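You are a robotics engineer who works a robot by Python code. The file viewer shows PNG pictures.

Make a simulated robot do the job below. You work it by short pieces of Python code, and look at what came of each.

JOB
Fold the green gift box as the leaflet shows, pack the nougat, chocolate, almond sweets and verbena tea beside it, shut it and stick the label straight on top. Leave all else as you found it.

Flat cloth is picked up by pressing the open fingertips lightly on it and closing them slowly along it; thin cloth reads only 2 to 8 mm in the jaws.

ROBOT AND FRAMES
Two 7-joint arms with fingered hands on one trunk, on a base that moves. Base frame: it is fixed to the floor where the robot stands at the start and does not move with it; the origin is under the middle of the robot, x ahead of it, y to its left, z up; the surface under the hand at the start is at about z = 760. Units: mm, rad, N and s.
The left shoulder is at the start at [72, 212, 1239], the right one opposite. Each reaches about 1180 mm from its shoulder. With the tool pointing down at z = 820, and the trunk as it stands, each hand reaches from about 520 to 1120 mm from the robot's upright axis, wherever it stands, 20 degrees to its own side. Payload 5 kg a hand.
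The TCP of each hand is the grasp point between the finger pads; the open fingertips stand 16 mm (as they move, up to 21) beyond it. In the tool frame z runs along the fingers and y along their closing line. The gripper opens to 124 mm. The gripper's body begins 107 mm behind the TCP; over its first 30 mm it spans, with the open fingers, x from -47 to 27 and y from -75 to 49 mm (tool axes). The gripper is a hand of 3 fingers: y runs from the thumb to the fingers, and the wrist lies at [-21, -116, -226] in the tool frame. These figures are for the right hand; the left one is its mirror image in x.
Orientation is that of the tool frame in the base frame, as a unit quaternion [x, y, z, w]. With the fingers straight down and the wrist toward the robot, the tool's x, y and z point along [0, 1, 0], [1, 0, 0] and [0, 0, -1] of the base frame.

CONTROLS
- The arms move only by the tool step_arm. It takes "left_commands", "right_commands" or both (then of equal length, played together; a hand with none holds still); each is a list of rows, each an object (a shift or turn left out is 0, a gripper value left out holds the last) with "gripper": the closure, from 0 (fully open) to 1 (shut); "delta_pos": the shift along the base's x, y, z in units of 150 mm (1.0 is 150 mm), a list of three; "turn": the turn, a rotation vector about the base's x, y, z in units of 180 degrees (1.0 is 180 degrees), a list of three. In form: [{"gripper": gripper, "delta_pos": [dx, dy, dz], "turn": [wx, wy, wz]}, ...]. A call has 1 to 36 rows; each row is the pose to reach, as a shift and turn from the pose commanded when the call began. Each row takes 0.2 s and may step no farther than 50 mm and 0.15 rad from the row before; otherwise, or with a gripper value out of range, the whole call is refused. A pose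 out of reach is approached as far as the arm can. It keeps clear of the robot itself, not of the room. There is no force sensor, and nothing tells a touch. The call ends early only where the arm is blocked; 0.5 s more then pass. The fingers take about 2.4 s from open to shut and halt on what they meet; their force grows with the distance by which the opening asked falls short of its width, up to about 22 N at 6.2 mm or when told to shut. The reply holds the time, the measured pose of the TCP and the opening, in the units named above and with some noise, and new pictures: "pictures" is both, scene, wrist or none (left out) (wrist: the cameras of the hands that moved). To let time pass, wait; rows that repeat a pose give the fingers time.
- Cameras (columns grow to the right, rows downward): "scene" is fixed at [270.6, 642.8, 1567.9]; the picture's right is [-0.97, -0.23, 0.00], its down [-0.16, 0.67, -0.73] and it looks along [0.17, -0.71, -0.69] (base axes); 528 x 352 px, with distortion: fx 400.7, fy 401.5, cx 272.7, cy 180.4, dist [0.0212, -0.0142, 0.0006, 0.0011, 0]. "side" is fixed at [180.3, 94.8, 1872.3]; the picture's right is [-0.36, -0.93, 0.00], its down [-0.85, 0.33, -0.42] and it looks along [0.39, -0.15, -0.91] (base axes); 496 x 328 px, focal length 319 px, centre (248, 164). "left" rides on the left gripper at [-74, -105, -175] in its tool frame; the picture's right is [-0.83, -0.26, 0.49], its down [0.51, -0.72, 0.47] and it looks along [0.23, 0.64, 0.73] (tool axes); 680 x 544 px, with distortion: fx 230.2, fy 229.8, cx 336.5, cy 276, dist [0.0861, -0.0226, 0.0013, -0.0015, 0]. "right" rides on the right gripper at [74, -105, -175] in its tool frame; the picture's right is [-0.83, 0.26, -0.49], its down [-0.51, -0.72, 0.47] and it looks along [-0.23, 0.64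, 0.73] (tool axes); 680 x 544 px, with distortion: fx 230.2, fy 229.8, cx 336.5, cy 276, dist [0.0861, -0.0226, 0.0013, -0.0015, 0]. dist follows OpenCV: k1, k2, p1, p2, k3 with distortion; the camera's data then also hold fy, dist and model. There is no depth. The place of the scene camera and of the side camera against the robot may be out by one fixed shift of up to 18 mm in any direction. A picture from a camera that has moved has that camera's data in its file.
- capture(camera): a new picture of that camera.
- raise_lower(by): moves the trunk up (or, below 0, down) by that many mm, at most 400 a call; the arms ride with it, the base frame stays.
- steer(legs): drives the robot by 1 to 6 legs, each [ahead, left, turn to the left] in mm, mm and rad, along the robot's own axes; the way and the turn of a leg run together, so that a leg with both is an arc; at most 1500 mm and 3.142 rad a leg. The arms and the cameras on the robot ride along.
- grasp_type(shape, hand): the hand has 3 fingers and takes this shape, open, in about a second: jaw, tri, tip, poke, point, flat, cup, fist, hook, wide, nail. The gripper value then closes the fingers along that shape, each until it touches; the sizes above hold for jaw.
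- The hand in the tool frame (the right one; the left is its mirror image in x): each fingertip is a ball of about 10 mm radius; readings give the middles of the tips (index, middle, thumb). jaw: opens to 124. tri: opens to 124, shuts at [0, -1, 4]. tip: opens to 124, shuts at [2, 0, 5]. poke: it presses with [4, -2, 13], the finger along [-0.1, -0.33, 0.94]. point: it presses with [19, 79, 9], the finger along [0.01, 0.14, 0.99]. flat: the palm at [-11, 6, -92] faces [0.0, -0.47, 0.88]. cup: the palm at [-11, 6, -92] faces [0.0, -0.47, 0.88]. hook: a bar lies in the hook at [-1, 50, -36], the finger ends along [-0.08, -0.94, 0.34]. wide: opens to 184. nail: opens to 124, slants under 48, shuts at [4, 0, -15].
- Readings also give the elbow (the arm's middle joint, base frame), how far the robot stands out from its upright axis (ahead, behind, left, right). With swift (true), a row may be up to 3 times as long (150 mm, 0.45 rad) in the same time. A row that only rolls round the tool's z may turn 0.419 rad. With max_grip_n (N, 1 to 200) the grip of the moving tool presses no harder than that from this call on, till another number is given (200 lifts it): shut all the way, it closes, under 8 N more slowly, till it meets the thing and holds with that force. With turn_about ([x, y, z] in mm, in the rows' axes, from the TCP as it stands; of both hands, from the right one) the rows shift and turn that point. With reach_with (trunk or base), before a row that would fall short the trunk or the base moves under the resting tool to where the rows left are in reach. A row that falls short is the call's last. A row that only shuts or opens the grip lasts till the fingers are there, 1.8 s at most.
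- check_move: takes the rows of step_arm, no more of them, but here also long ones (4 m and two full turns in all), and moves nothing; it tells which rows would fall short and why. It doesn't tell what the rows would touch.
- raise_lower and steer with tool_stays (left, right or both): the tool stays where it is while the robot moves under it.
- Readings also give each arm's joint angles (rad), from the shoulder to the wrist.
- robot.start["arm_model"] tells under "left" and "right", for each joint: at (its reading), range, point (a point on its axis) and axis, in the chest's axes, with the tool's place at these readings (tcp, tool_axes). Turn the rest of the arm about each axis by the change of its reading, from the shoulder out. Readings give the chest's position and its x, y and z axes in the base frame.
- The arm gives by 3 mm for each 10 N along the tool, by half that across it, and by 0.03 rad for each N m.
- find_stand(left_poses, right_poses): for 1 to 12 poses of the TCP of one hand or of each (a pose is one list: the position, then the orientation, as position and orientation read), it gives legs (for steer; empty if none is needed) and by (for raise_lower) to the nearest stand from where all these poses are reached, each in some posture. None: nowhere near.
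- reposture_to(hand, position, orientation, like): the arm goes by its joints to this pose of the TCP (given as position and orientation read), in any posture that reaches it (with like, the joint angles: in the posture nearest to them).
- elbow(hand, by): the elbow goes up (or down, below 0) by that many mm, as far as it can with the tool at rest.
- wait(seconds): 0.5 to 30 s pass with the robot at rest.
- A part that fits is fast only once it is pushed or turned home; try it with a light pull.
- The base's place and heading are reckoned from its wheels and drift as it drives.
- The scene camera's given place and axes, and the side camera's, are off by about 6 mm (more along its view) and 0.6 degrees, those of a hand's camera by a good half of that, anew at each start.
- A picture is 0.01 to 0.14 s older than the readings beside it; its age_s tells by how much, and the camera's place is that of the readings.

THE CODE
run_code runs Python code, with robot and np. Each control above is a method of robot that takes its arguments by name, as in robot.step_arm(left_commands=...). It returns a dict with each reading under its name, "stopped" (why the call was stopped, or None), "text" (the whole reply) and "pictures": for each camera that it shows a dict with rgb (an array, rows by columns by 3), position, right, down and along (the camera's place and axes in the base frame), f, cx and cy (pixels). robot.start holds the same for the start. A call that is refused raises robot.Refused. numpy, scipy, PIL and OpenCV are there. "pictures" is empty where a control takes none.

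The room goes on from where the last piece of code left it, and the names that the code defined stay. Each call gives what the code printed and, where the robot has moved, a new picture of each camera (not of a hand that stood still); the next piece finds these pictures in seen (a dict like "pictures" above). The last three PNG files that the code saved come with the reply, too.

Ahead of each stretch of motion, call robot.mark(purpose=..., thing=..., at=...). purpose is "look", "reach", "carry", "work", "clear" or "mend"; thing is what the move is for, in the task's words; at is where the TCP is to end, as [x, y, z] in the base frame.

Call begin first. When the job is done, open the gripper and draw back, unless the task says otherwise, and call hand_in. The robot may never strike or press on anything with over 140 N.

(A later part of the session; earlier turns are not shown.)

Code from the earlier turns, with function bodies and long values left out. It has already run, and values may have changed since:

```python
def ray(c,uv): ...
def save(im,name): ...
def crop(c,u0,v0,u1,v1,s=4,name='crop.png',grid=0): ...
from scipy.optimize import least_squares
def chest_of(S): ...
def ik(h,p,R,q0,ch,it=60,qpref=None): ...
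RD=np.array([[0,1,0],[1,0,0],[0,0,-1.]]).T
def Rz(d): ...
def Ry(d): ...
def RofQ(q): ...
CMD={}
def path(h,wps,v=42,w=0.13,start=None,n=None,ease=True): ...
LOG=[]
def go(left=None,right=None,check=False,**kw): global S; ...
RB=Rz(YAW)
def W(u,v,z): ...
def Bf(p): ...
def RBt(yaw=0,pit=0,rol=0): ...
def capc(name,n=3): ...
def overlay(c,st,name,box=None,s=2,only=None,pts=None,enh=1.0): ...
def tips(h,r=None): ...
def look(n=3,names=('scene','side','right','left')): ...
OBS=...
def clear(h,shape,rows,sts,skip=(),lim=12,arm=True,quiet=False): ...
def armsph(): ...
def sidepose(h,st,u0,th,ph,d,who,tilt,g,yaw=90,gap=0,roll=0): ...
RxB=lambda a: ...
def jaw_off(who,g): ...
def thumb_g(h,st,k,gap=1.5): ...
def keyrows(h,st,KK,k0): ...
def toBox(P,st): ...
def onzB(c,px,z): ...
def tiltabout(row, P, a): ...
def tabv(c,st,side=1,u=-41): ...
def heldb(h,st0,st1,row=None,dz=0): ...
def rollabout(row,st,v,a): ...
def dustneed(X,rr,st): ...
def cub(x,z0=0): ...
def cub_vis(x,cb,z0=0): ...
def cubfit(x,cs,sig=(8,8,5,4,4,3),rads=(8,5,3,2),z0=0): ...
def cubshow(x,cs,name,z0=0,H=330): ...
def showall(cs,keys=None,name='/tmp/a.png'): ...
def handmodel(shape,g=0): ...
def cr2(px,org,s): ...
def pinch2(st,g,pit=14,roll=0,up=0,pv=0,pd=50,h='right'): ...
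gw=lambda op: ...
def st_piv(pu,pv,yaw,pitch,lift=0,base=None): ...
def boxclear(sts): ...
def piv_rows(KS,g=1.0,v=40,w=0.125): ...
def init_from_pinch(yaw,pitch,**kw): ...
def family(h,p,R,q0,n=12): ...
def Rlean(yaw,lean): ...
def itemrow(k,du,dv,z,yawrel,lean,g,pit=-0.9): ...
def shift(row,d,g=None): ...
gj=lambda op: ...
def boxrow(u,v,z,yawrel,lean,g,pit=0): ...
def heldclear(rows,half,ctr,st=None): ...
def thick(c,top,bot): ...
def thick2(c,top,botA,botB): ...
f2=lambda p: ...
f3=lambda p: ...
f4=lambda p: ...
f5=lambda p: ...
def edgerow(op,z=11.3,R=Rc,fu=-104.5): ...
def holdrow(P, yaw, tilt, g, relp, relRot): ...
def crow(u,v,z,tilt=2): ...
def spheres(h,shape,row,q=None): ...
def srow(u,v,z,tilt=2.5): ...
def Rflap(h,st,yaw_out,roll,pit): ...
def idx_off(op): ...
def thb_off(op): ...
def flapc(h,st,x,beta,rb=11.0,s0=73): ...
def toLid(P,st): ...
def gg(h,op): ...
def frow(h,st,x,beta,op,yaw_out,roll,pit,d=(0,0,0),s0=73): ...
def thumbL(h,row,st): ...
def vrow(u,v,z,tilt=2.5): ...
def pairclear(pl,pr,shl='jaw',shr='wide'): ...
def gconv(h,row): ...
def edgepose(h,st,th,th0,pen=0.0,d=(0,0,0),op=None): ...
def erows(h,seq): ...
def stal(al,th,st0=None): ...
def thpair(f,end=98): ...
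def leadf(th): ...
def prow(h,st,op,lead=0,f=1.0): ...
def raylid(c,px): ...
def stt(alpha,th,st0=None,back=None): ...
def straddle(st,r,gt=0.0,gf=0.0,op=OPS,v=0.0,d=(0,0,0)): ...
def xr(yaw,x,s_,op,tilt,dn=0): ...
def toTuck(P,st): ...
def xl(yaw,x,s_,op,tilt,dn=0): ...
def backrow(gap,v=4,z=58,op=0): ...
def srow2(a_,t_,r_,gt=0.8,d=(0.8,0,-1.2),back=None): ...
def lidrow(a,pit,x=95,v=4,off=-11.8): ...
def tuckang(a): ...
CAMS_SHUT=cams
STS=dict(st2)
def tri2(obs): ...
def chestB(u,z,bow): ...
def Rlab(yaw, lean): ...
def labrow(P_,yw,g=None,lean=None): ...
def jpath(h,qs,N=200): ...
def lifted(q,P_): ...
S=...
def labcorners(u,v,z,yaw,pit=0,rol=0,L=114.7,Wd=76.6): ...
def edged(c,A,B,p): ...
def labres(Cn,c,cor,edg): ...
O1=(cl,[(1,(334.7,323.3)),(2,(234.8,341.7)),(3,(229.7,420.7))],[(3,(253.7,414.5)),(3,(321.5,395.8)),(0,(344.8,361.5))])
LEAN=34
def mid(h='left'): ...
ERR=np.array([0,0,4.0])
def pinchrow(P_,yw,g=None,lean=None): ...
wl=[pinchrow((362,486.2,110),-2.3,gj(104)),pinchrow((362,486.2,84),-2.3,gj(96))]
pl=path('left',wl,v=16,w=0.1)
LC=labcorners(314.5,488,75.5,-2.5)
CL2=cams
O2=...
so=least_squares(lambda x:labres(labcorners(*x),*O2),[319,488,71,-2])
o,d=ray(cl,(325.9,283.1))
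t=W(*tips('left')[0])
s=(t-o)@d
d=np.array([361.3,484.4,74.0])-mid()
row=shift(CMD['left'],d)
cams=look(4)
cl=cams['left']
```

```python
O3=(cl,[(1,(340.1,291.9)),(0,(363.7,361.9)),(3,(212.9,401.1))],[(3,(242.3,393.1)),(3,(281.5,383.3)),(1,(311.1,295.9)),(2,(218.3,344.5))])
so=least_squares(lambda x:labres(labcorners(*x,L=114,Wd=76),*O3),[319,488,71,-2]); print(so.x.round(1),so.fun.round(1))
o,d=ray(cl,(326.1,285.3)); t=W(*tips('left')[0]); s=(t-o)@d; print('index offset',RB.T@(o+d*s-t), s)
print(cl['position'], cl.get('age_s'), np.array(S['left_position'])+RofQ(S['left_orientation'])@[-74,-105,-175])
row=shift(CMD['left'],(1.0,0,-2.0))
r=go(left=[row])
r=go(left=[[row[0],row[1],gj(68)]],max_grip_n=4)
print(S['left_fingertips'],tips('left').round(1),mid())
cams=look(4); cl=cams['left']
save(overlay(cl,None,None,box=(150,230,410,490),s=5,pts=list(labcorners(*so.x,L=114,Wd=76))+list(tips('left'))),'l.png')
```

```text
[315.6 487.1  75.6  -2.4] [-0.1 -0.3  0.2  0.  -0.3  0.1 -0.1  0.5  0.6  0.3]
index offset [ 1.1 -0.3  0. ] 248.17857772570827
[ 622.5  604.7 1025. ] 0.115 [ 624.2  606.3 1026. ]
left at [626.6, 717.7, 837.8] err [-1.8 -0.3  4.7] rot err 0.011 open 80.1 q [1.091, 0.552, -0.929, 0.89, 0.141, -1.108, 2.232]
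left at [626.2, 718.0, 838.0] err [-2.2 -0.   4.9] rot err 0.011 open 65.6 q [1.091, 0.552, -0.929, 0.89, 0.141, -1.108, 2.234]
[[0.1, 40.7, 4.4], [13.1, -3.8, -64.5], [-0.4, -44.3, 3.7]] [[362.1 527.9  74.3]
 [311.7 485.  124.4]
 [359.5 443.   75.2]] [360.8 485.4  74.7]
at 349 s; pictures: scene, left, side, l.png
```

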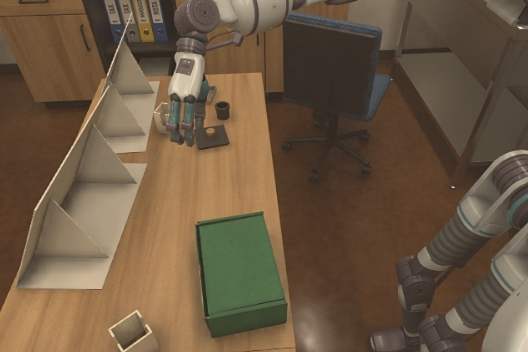

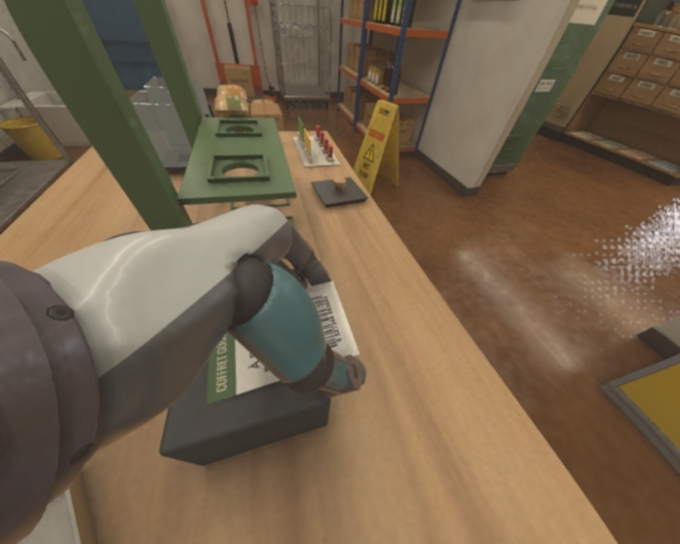

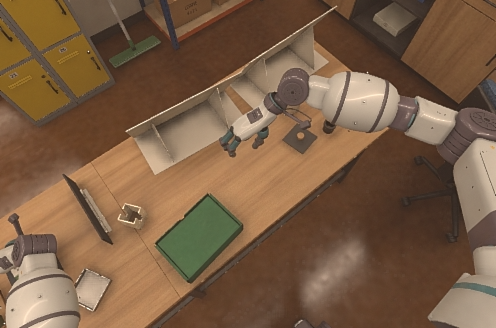

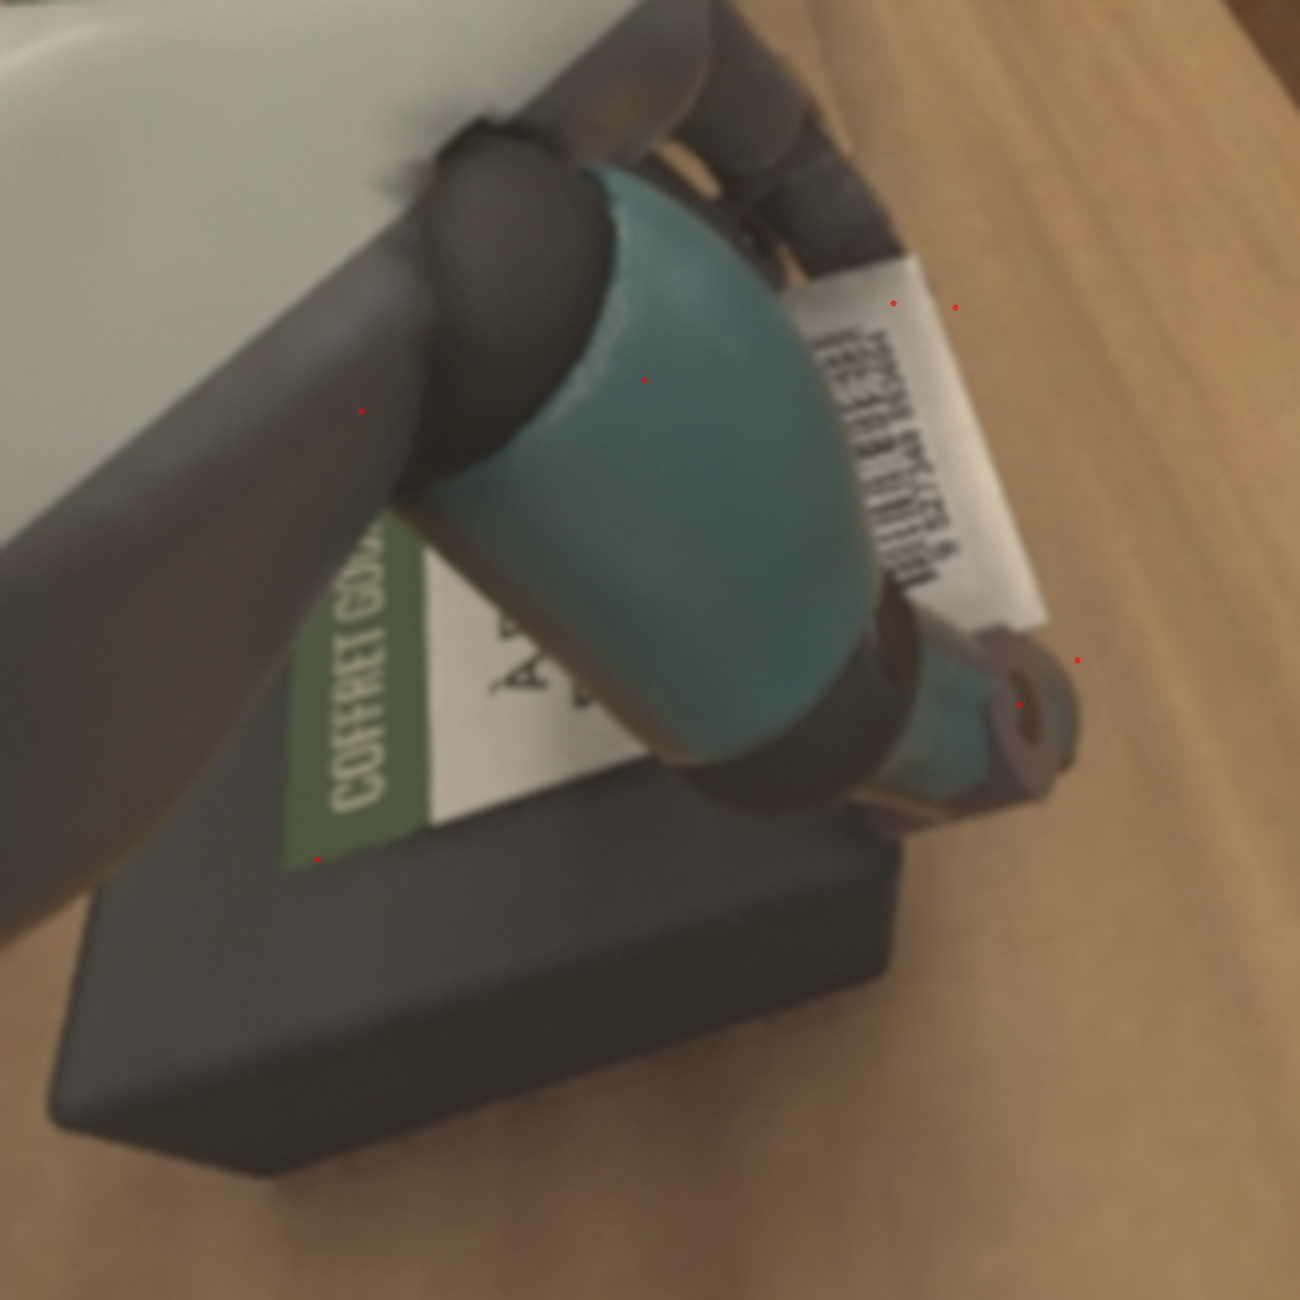

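```python
CL4=cams
O4=(cl,[(1,(332.9,280.9)),(0,(359.3,354.1)),(3,(205.9,404.1))],[(3,(235.9,394.7)),(3,(279.1,380.5)),(1,(306.1,287.3)),(2,(208.3,359.5))])
so=least_squares(lambda x:labres(labcorners(*x,L=114,Wd=76),*O4),[315,488,78,-2,0,0]); print(so.x.round(1),so.fun.round(1))
print(np.sqrt(np.diag(np.linalg.inv(so.jac.T@so.jac))).round(1)*0.4)
print(labcorners(*so.x,L=114,Wd=76).round(1))
LP=so.x
print(S['text'])
a=crop(cams['right'],305,140,385,215,12,None); b=crop(CL2['right'],305,140,385,215,12,None)
save(np.hstack([a,b]),'r.png')
save(np.clip(crop(cl,280,230,390,400,8,None).astype(float)*1.6,0,255).astype(np.uint8),'l.png')
```

```text
[309.4 488.8  82.7  -0.1  -4.2   4.6] [ 0.  -0.1  0.1  0.2  0.2  0.4  0.3  0.4  0.1 -0. ]
[0.3 0.2 0.4 0.4 1.1 0.8]
[[366.4 450.8  83.9]
 [366.1 526.5  89.9]
 [252.4 526.8  81.5]
 [252.7 451.1  75.4]]
time: 348.5
left_position: [626.2, 718.0, 838.0]
left_orientation: [-0.15, 0.945, 0.045, 0.286]
left_opening: 65.6
left_shape: tip
left_fingertips: [[0.1, 40.7, 4.4], [13.1, -3.8, -64.5], [-0.4, -44.3, 3.7]]
left_joint angles: [1.091, 0.552, -0.929, 0.89, 0.141, -1.108, 2.234]
left_elbow: [104.6, 473.2, 1110.7]
right_position: [619.5, -57.6, 989.5]
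right_orientation: [0.002, 0.996, 0.085, 0.001]
right_opening: 55.5
right_shape: wide
right_fingertips: [[9.4, 37.5, 4.7], [-15.8, 37.8, 5.6], [0.4, -38.7, 3.9]]
right_joint angles: [1.058, 1.002, -0.956, 1.696, 1.772, -0.977, -0.819]
right_elbow: [344.5, -541.5, 1190.7]
left joints allow a turn about the tool's z of: [2.443, -0.873]
trunk travel left (down, up): [-544.0, 20.0]
robot x, y, heading: [-88.0, -65.3, 0.346]
stands out: [955.0, 260.0, 559.0, 692.0]
chest position: [-89.3, -60.3, 1364.3]
chest axes: [[0.9226, 0.3306, -0.1991], [-0.3373, 0.9414, -0.0001], [0.1874, 0.0672, 0.98]]
at 349 s; pictures: r.png, l.png
```

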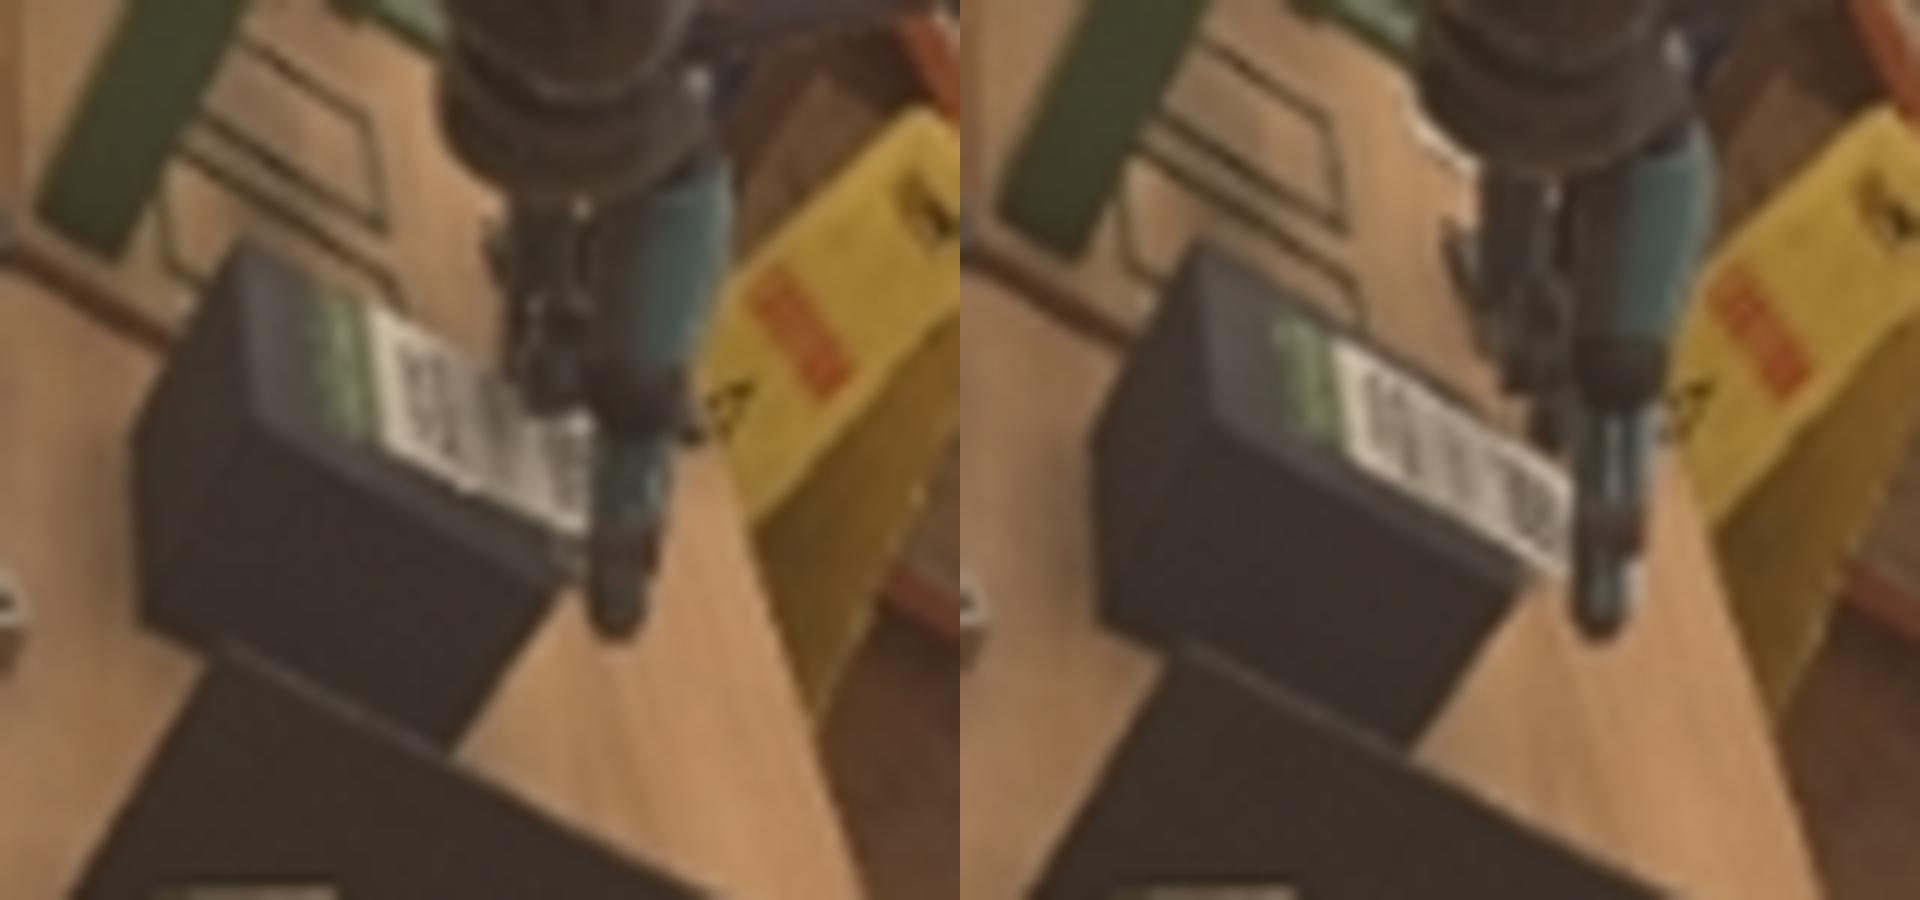

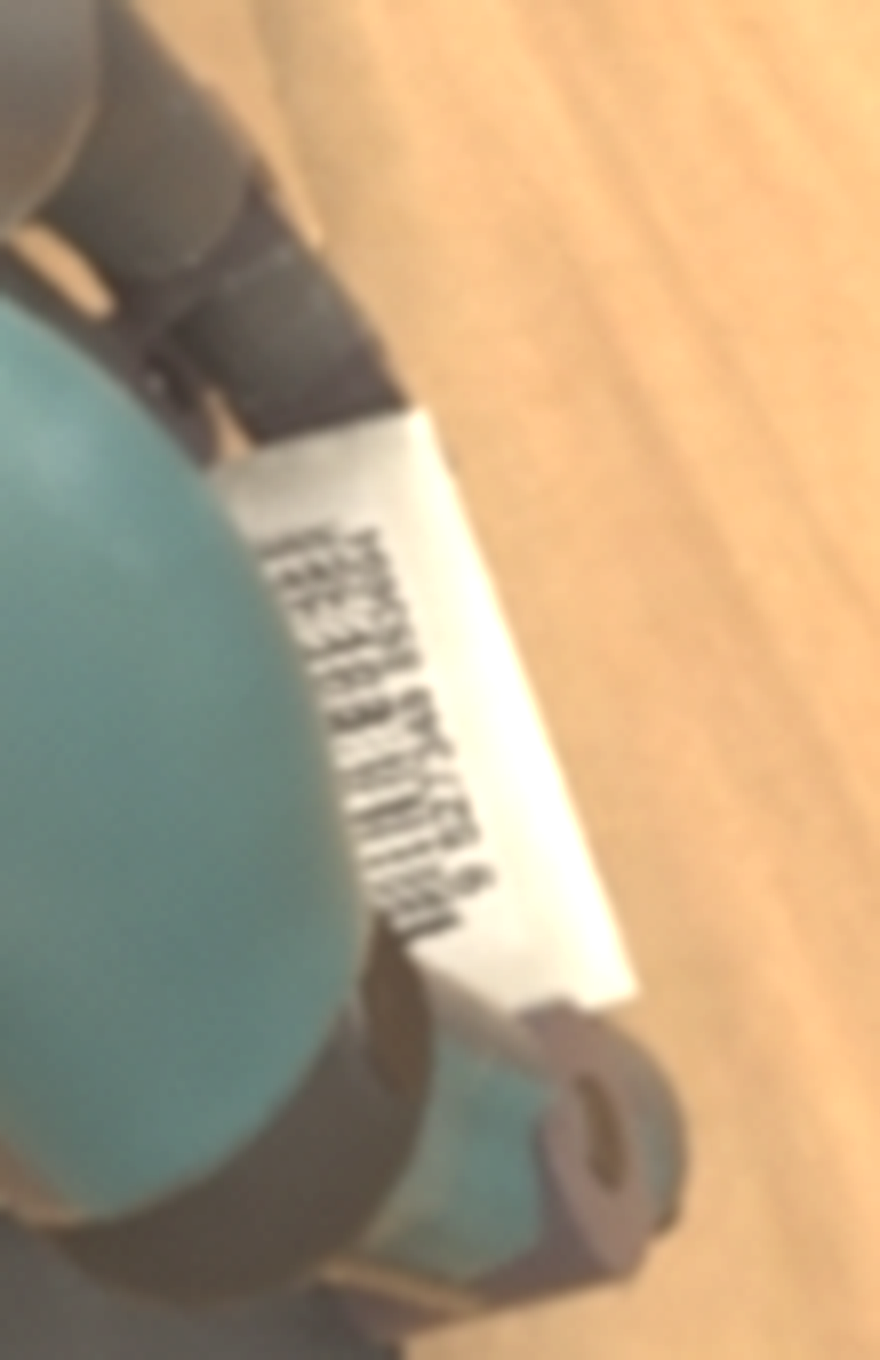

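```python
def Rup(yaw,th):  # palm up, fingers pointing along +u (yawed), th degrees below level
    return RB@Rz(yaw)@Ry(-(90-th))@Rz(180)@RD
print((RB.T@Rup(0,15)).round(2))
ch=chest_of(S)
def armclear(row,q,shape='jaw',st=None,lim=30):
    global S
    S0=S; S=dict(S); S['left_joint angles']=list(q)
    try: return clear('left',shape,[row],st or STS,lim=lim)
    finally: S=S0
for yaw,th in ((-2,10),(-2,18),(-2,25),(8,18)):
  for qs in ([0.8,0.5,-0.5,1.5,1.3,-0.5,2.0],[0.8,0.5,-0.5,1.5,-1.3,0.5,-2.0]):
    R=Rup(yaw,th); row=[W(214,486,75)-R@np.array([0,-2,4]),R,gj(30)]
    q,ep,er,pts=ik('left',row[0],R,qs,ch,it=60); print(yaw,th,round(ep,1),round(er,2),q.round(2),Bf(pts[3]).round(),Bf(pts[5]).round())
  armclear(row,q)
for th in (17,45,75):
    R=Rup(5.3,th); row=[W(-43,39,112)-R@np.array([0,-2,4]),R,1.0]
    q,ep,er,pts=ik('left',row[0],R,[0.5,0.5,-0.5,2.0,1.3,-0.5,2.0],ch,it=60); print('place',th,round(ep,1),round(er,2),q.round(2),Bf(pts[3]).round(),Bf(pts[5]).round(),np.linalg.norm(pts[5]-pts[1]).round())
    armclear(row,q)
```

```text
[[-0.  -0.3  1. ]
 [-1.   0.  -0. ]
 [-0.  -1.  -0.3]]
-2 10 0.0 0.0 [ 0.6 -0.1  0.7  1.5  0.2 -1.2  2.3] [-332.  191.  178.] [  7. 472. 227.]
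-2 10 0.0 0.0 [ 0.5  0.8 -0.3  1.5 -2.5  0.8  0.2] [-431.  526.  264.] [  7. 472. 227.]
left [(-11.6, 0, 'index', 'cup'), (9.4, 0, 'middle', 'tray'), (9.7, 0, 'palm', 'cup'), (14.9, 0, 'mtip', 'disp'), (15.2, 0, 'itip', 'disp'), (18.4, 0, 'middle', 'cup'), (20.8, 0, 'ttip', 'disp'), (22.2, 0, 'middle', 'disp'), (23.3, 0, 'index', 'tray'), (27.4, 0, 'index', 'table'), (27.4, 0, 'middle', 'table')]
-2 18 0.0 0.0 [ 0.7 -0.1  0.7  1.5  0.  -1.3  2.4] [-305.  188.  194.] [ 30. 471. 254.]
-2 18 0.0 0.0 [ 0.6  0.9 -0.6  1.5 -2.4  0.9  0.3] [-399.  562.  317.] [ 30. 471. 254.]
left [(-5.4, 0, 'index', 'cup'), (17.7, 0, 'middle', 'tray'), (18.5, 0, 'ttip', 'disp'), (18.6, 0, 'mtip', 'disp'), (18.9, 0, 'itip', 'disp'), (20.9, 0, 'middle', 'cup'), (24.6, 0, 'palm', 'cup'), (25.8, 0, 'middle', 'disp'), (28.7, 0, 'index', 'tray')]
-2 25 0.0 0.0 [ 0.8 -0.1  0.8  1.4 -0.1 -1.4  2.4] [-281.  187.  210.] [ 53. 470. 275.]
-2 25 0.0 0.0 [ 0.8  0.9 -0.7  1.4 -2.3  1.   0.3] [-372.  572.  348.] [ 53. 470. 275.]
left [(-2.4, 0, 'index', 'cup'), (16.4, 0, 'ttip', 'disp'), (21.7, 0, 'mtip', 'disp'), (21.9, 0, 'itip', 'disp'), (22.8, 0, 'middle', 'tray'), (23.0, 0, 'middle', 'cup'), (28.8, 0, 'middle', 'disp')]
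8 18 0.0 0.0 [ 0.8 -0.2  0.8  1.5 -0.2 -1.2  2.4] [-283.  134.  215.] [ 36. 439. 254.]
8 18 0.0 0.0 [ 0.7  0.9 -0.7  1.5 -2.5  0.9  0.6] [-386.  559.  321.] [ 36. 439. 254.]
left [(7.6, 0, 'index', 'cup'), (15.7, 0, 'mtip', 'disp'), (17.3, 0, 'middle', 'tray'), (18.6, 0, 'ttip', 'disp'), (20.2, 0, 'itip', 'disp'), (21.0, 0, 'index', 'tray'), (22.8, 0, 'middle', 'disp')]
place 17 23.4 0.17 [-0.1 -0.4 -0.2  2.2 -0.3 -1.3  3. ] [-661.   30.  167.] [-234.   55.  284.] 478.0
left [(3.0, 0, 'index', 'back'), (3.0, 0, 'index', 'lid'), (3.0, 0, 'middle', 'back'), (3.0, 0, 'middle', 'lid'), (6.1, 0, 'itip', 'lid'), (6.1, 0, 'mtip', 'lid'), (20.0, 0, 'itip', 'back'), (20.0, 0, 'mtip', 'back'), (25.5, 0, 'ttip', 'lid')]
place 45 31.6 0.18 [ 0.2 -0.4 -0.1  2.1 -0.4 -2.   3. ] [-522.   31.  156.] [-127.   54.  357.] 519.0
left [(8.6, 0, 'itip', 'lid'), (8.6, 0, 'mtip', 'lid'), (12.1, 0, 'middle', 'lid'), (16.2, 0, 'middle', 'back'), (17.5, 0, 'itip', 'back'), (17.5, 0, 'mtip', 'back'), (19.1, 0, 'index', 'lid'), (19.2, 0, 'index', 'back'), (23.3, 0, 'ttip', 'lid')]
place 75 78.4 0.41 [ 0.2 -0.4 -0.1  1.9 -0.4 -2.   3. ] [-500.   33.  158.] [-79.  48. 295.] 591.0
left [(13.7, 0, 'itip', 'lid'), (13.7, 0, 'mtip', 'lid'), (19.0, 0, 'mtip', 'back'), (19.1, 0, 'itip', 'back'), (19.2, 0, 'ttip', 'lid'), (20.0, 0, 'middle', 'lid'), (22.7, 0, 'middle', 'back')]
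at 349 s; pictures: none, as the robot has not moved
```

```python
def Rdn(yaw,th): return RBt(yaw,-(90-th))
print((RB.T@Rdn(0,30)).round(2))
for yaw,th in ((-2,25),(-2,32),(8,32),(8,40)):
  for qs in ([0.5,0.8,-0.5,1.6,-2,-0.5,2.0],[0.5,0.8,-0.5,1.6,2,-0.5,-2.0],[0.5,0.8,-0.5,1.6,0,0.5,0]):
    R=Rdn(yaw,th); row=[W(214,484,75)-R@np.array([0,-2,4]),R,gj(30)]
    q,ep,er,pts=ik('left',row[0],R,qs,ch,it=10); print(yaw,th,round(ep,1),round(er,2),q.round(2),Bf(pts[3]).round(),Bf(pts[5]).round())
  armclear(row,q)
for th in (30,45,75):
  for qs in ([0.2,0.8,-0.5,2.0,-2,-0.5,2.0],[0.2,0.8,-0.5,2.0,2,-0.5,-2.0],[0.2,0.8,-0.5,2.0,0,0.5,0]):
    R=Rdn(5.3,th); row=[W(-43,39,112)-R@np.array([0,-2,4]),R,1.0]
    q,ep,er,pts=ik('left',row[0],R,qs,ch,it=10); print('place',th,round(ep,1),round(er,2),q.round(2),Bf(pts[3]).round(),Bf(pts[5]).round(),np.linalg.norm(pts[5]-pts[1]).round())
  armclear(row,q)
# the cup and tray, measured
cs=CAMS_SHUT['side']; print(onzB(cs,(40,312.5),55), onzB(CAMS_SHUT['right'],(5,122),0))
save(crop(cs,10,255,130,328,9,None,grid=10),'f.png')
```

```text
[[ 0.   0.5  0.9]
 [ 1.   0.  -0. ]
 [ 0.   0.9 -0.5]]
-2 25 0.0 0.0 [ 0.5  0.8 -0.7  1.2 -2.  -0.7  3. ] [-425.  547.  287.] [-41. 514.  69.]
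-2 25 0.0 0.0 [ 0.4  0.3  0.2  1.2  2.6 -0.5 -2.3] [-449.  368.  161.] [-41. 514.  69.]
-2 25 0.0 0.0 [ 0.4  0.6 -0.2  1.2  0.4  0.5  0.2] [-459.  469.  209.] [-41. 514.  69.]
left [(3.8, 0, 'thumb', 'cup'), (12.9, 0, 'wrist', 'table'), (18.4, 0, 'itip', 'disp'), (18.5, 0, 'mtip', 'disp'), (20.7, 0, 'ttip', 'disp'), (21.8, 0, 'thumb', 'tray'), (24.7, 0, 'middle', 'disp')]
-2 32 0.0 0.0 [ 0.5  0.9 -0.7  1.3 -1.9 -0.5  2.9] [-436.  558.  294.] [-40. 514. 100.]
-2 32 0.0 0.0 [ 0.3  0.4  0.1  1.3  2.5 -0.3 -2.1] [-463.  402.  172.] [-40. 514. 100.]
-2 32 0.0 0.0 [ 0.3  0.6 -0.2  1.3  0.4  0.3  0.2] [-466.  482.  216.] [-40. 514. 100.]
left [(8.2, 0, 'thumb', 'cup'), (16.1, 0, 'itip', 'disp'), (16.1, 0, 'mtip', 'disp'), (22.4, 0, 'middle', 'disp'), (23.2, 0, 'ttip', 'disp')]
8 32 0.0 0.0 [ 0.4  0.7 -0.4  1.3 -1.7 -0.5  2.5] [-459.  513.  243.] [-41. 470. 100.]
8 32 0.0 0.0 [ 0.3  0.3  0.2  1.3  2.5 -0.2 -2.2] [-462.  338.  149.] [-41. 470. 100.]
8 32 0.0 0.0 [ 0.3  0.4  0.1  1.3  0.4  0.2 -0. ] [-473.  397.  167.] [-41. 470. 100.]
left [(15.8, 0, 'itip', 'disp'), (17.0, 0, 'mtip', 'disp'), (17.6, 0, 'thumb', 'cup'), (23.0, 0, 'ttip', 'disp'), (23.6, 0, 'middle', 'disp'), (28.4, 0, 'thumb', 'tray')]
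8 40 0.0 0.0 [ 0.3  0.7 -0.2  1.4 -1.2 -0.3  1.9] [-469.  493.  224.] [-35. 470. 135.]
8 40 0.0 0.0 [ 0.3  0.5  0.   1.4  2.4  0.1 -1.9] [-474.  422.  179.] [-35. 471. 135.]
8 40 0.0 0.0 [ 0.3  0.4  0.1  1.4  0.4 -0.1 -0. ] [-471.  396.  167.] [-35. 470. 135.]
left [(13.1, 0, 'itip', 'disp'), (13.9, 0, 'mtip', 'disp'), (20.3, 0, 'thumb', 'cup'), (20.6, 0, 'middle', 'disp'), (25.6, 0, 'ttip', 'disp')]
place 30 0.0 0.0 [-0.1  0.1 -0.5  2.  -1.8 -0.6  1.6] [-685.  255.  140.] [-300.   37.  128.] 565.0
place 30 5.6 0.05 [-0.3 -0.4 -0.1  2.   2.6 -0.2 -3. ] [-737.   33.  192.] [-299.   54.  131.] 558.0
place 30 0.0 0.0 [-0.3 -0.3 -0.1  2.   0.1  0.2 -0.4] [-739.   45.  187.] [-300.   37.  128.] 565.0
left [(9.0, 0, 'ttip', 'lid'), (9.3, 0, 'thumb', 'lid'), (9.5, 0, 'thumb', 'back'), (19.8, 0, 'ttip', 'back'), (27.8, 0, 'itip', 'lid'), (27.8, 0, 'mtip', 'lid')]
place 45 0.0 0.0 [-0.1  0.1 -0.5  2.1 -1.1 -0.6  1. ] [-683.  228.  137.] [-287.   38.  194.] 518.0
place 45 0.0 0.0 [ 0.1  0.4 -0.7  2.1  2.1  1.  -1.9] [-592.  355.  144.] [-287.   38.  194.] 518.0
place 45 0.0 0.0 [-0.3 -0.4 -0.2  2.1 -0.6 -0.2  0.2] [-730.   30.  189.] [-287.   38.  194.] 518.0
left [(10.5, 0, 'ttip', 'lid'), (15.2, 0, 'thumb', 'lid'), (15.7, 0, 'thumb', 'back'), (19.5, 0, 'ttip', 'back'), (25.7, 0, 'itip', 'lid'), (25.7, 0, 'mtip', 'lid')]
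place 75 0.0 0.0 [ 0.2  0.3 -0.7  2.2 -0.4 -1.4  0.8] [-508.  332.  139.] [-214.   45.  304.] 483.0
place 75 0.3 0.0 [ 0.3  0.4 -0.7  2.2  2.8  1.4 -2.2] [-480.  365.  153.] [-214.   45.  304.] 483.0
place 75 0.0 0.0 [-0.  -0.3 -0.2  2.2 -0.5 -1.1  0. ] [-632.   38.  158.] [-214.   45.  304.] 483.0
left [(14.5, 0, 'ttip', 'lid'), (20.1, 0, 'itip', 'lid'), (20.1, 0, 'mtip', 'lid'), (21.0, 0, 'ttip', 'back'), (26.7, 0, 'thumb', 'lid'), (27.3, 0, 'middle', 'lid'), (27.5, 0, 'thumb', 'back')]
[140.3 523.5  55. ] [161.3 514.3   0. ]
at 349 s; pictures: f.png
```

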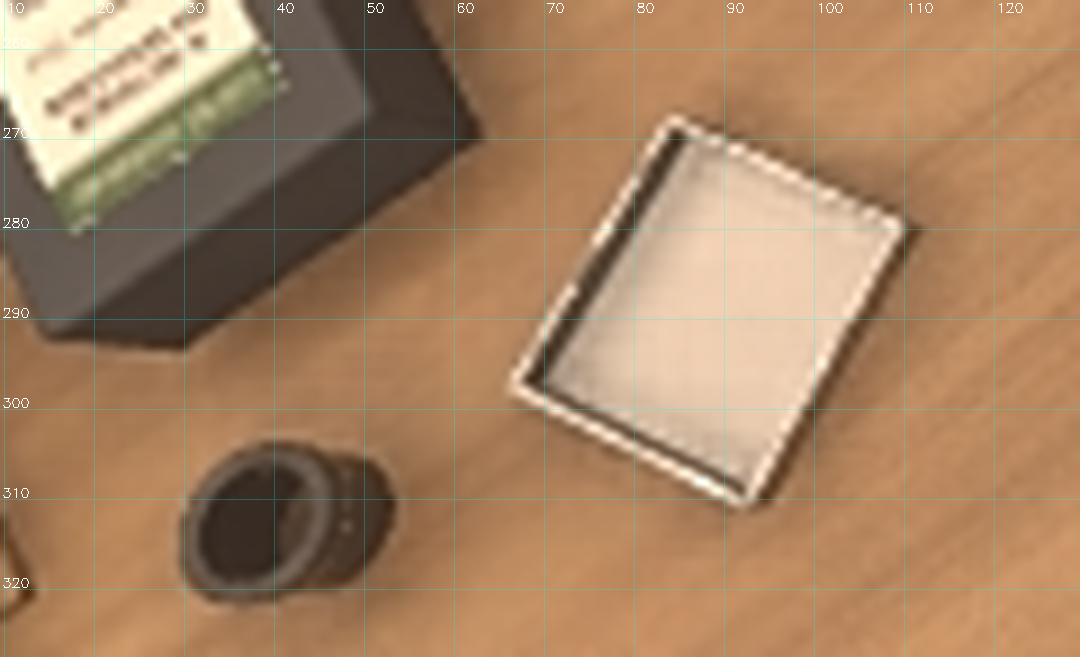

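```python
OBS['cup']=(139,529,0,26,26,58); OBS['disp']=(285.5,489.5,-2.3,54,60,75.5)
def reltool(r,x):
    R=RB.T@RofQ(r['left_orientation']); return R.T@(np.array(x)-Bf(r['left_position']))
CR0=list(CMD['left']); gL=CR0[2]
def crad(d,yw): return [CR0[0]+RB@np.array(d,float),RB@Rz(yw)@RB.T@CR0[1],gL]
pl=[crad((0,0,6),0),crad((-1,0,12),0),crad((-4,0,16),0.3),crad((-10,-1,17),1.0),crad((-16,-1.5,17),1.6)]
robot.mark(purpose='work',thing='slide the label to overhang the near side of its dispenser',at=crad((-47,-5,17),5)[0].tolist())
r=go(left=pl)
print(S['left_fingertips'],tips('left').round(1),mid())
cams=look(4); cl=cams['left']
save(overlay(cl,None,None,box=(150,230,410,490),s=5,pts=list(tips('left'))),'l.png')
save(crop(cams['right'],305,135,385,210,10,None),'r.png')
```

```text
left at [612.7, 709.7, 853.5] err [-1.1 -1.5  3.4] rot err 0.005 open 61.1 q [1.072, 0.595, -0.93, 0.998, 0.15, -1.189, 2.264]
[[0.6, 38.9, 4.3], [12.8, -4.3, -57.9], [-0.2, -42.3, 3.1]] [[345.1 523.   89.6]
 [300.  480.1 134.5]
 [344.5 441.8  91. ]] [344.8 482.4  90.3]
at 350 s; pictures: scene, left, side, l.png, r.png
```

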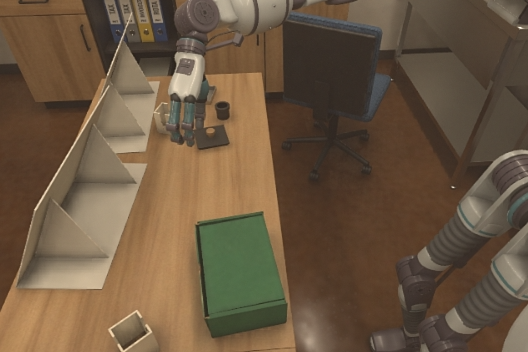

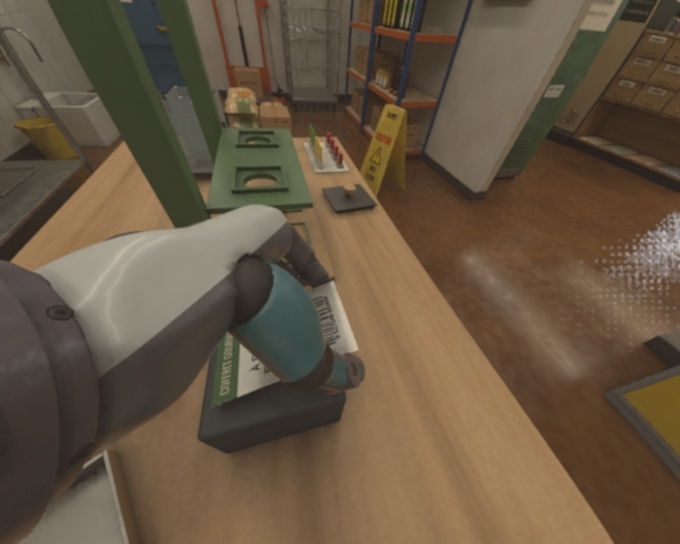

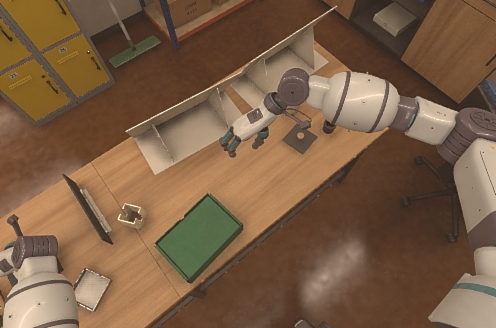

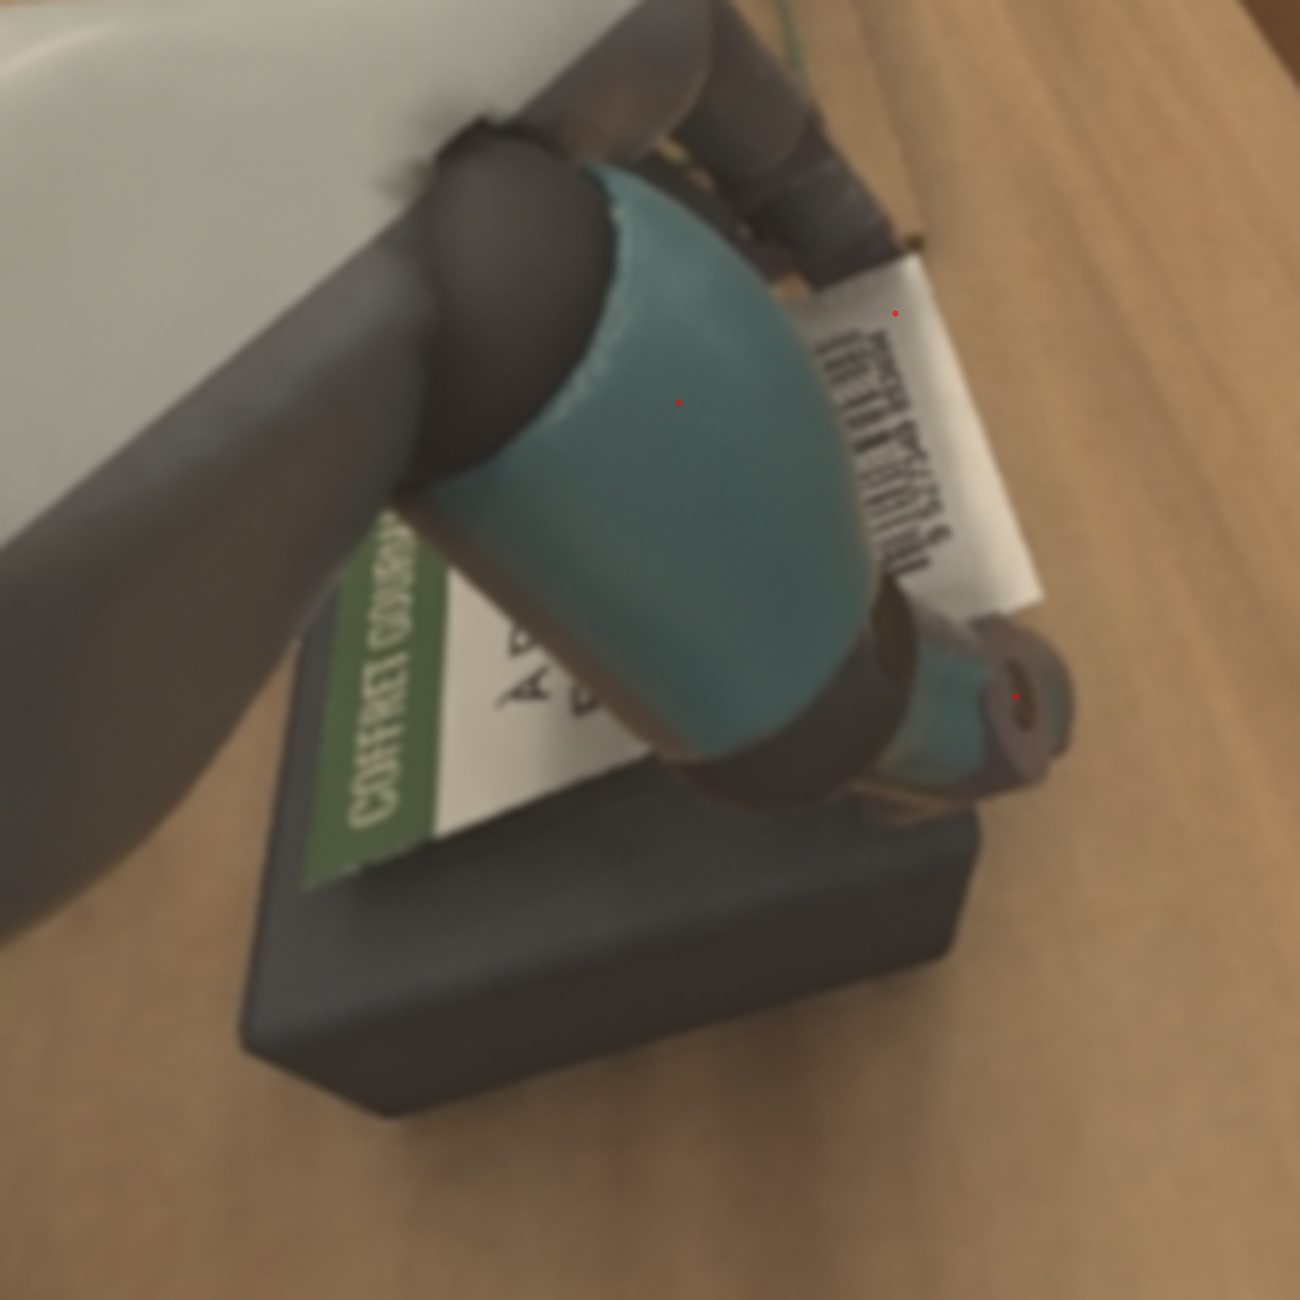

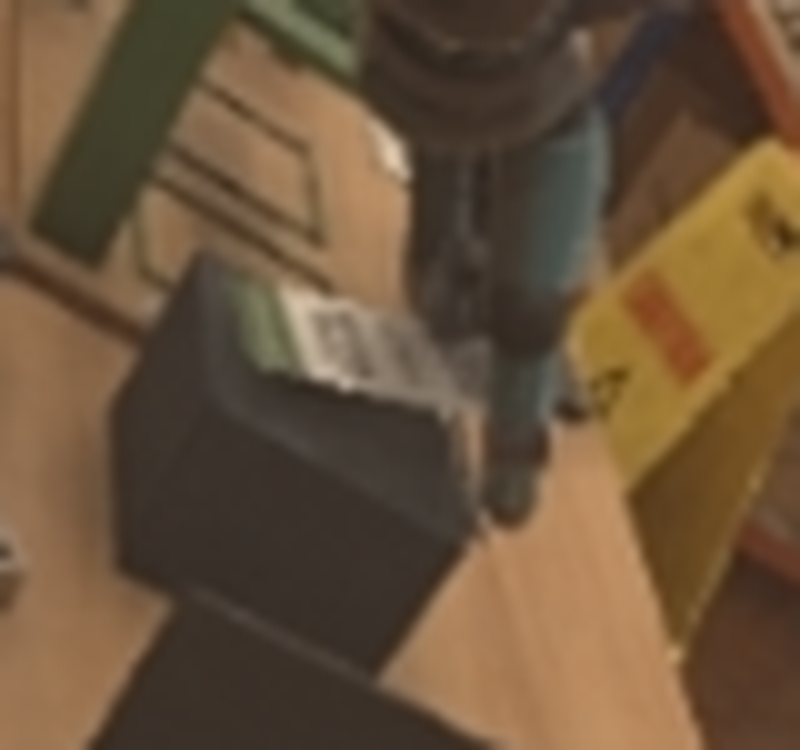

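```python
O5=(cl,[(1,(332.9,280.5)),(0,(358.3,348.9)),(3,(209.7,407.9))],[(3,(236.5,397.1)),(3,(279.1,379.9)),(1,(313.1,287.5)),(2,(217.5,344.5))])
so=least_squares(lambda x:labres(labcorners(*x,L=114,Wd=76),*O5),[300,488,88,0,-10,0]); print(so.x.round(1),so.fun.round(1))
LCn=labcorners(*so.x,L=114,Wd=76); print(LCn.round(1))
print('far corners in tool now',[reltool(S,x).round(1) for x in LCn[:2]])
print('before',[reltool(LOG[-2],x).round(1) for x in labcorners(*LP,L=114,Wd=76)[:2]])
print(onzB(cl,(197.7,438),75))
```

```text
[293.4 484.2  95.4   1.  -15.2  -4.6] [-0.2 -0.1  0.1  0.1 -0.   0.   0.1  0.   0.1  0.1]
[[348.3 447.3 113.3]
 [348.6 523.  107.4]
 [238.6 521.2  77.6]
 [238.3 445.5  83.5]]
far corners in tool now [array([-15.7, -36.8, -13.3]), array([-12.2,  39. ,  -8.6])]
before [array([-10.8, -36.3,   0.1]), array([-12. ,  39.4,  -6.4])]
[229.8 431.4  75. ]
at 350 s; pictures: none, as the robot has not moved
```

```python
pl=[crad((-25,-2.2,16.5),2.5),crad((-37,-3,16.5),3.8),crad((-48,-4,16.5),5.0),crad((-53,-4.5,16.5),5.5)]
r=go(left=pl)
print(S['left_fingertips'],tips('left').round(1),mid())
c6=capc('left',1)
if not r['stopped']:
    robot.mark(purpose='clear',thing='label',at=pl[-1][0].tolist())
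    r=go(left=[[pl[-1][0],pl[-1][1],gj(98)]])
print(S['left_fingertips'],tips('left').round(1),mid())
cams=look(4); cl=cams['left']
save(np.hstack([crop(c6,150,230,410,490,3.5,None),crop(cl,150,230,410,490,3.5,None)]),'l.png')
save(crop(cams['right'],305,135,385,210,10,None),'r.png')
```

```text
left at [580.2, 695.8, 853.0] err [ 0.2 -0.   3.4] rot err 0.003 open 61.1 q [1.011, 0.637, -0.908, 1.131, 0.126, -1.304, 2.337]
[[0.6, 38.9, 4.3], [12.8, -4.3, -57.9], [-0.2, -42.3, 3.1]] [[307.3 521.   89.2]
 [265.1 475.2 133.9]
 [312.  439.9  90.5]] [309.7 480.4  89.8]
left at [580.3, 695.8, 852.9] err [ 0.3 -0.   3.3] rot err 0.006 open 100.4 q [1.012, 0.637, -0.908, 1.129, 0.127, -1.304, 2.335]
[[-0.1, 59.0, 4.2], [13.1, -4.5, -57.0], [0.3, -61.3, 4.2]] [[306.8 541.   89.6]
 [265.6 475.  133. ]
 [313.3 420.9  89.1]] [310.1 481.   89.3]
at 353 s; pictures: scene, left, side, l.png, r.png
```

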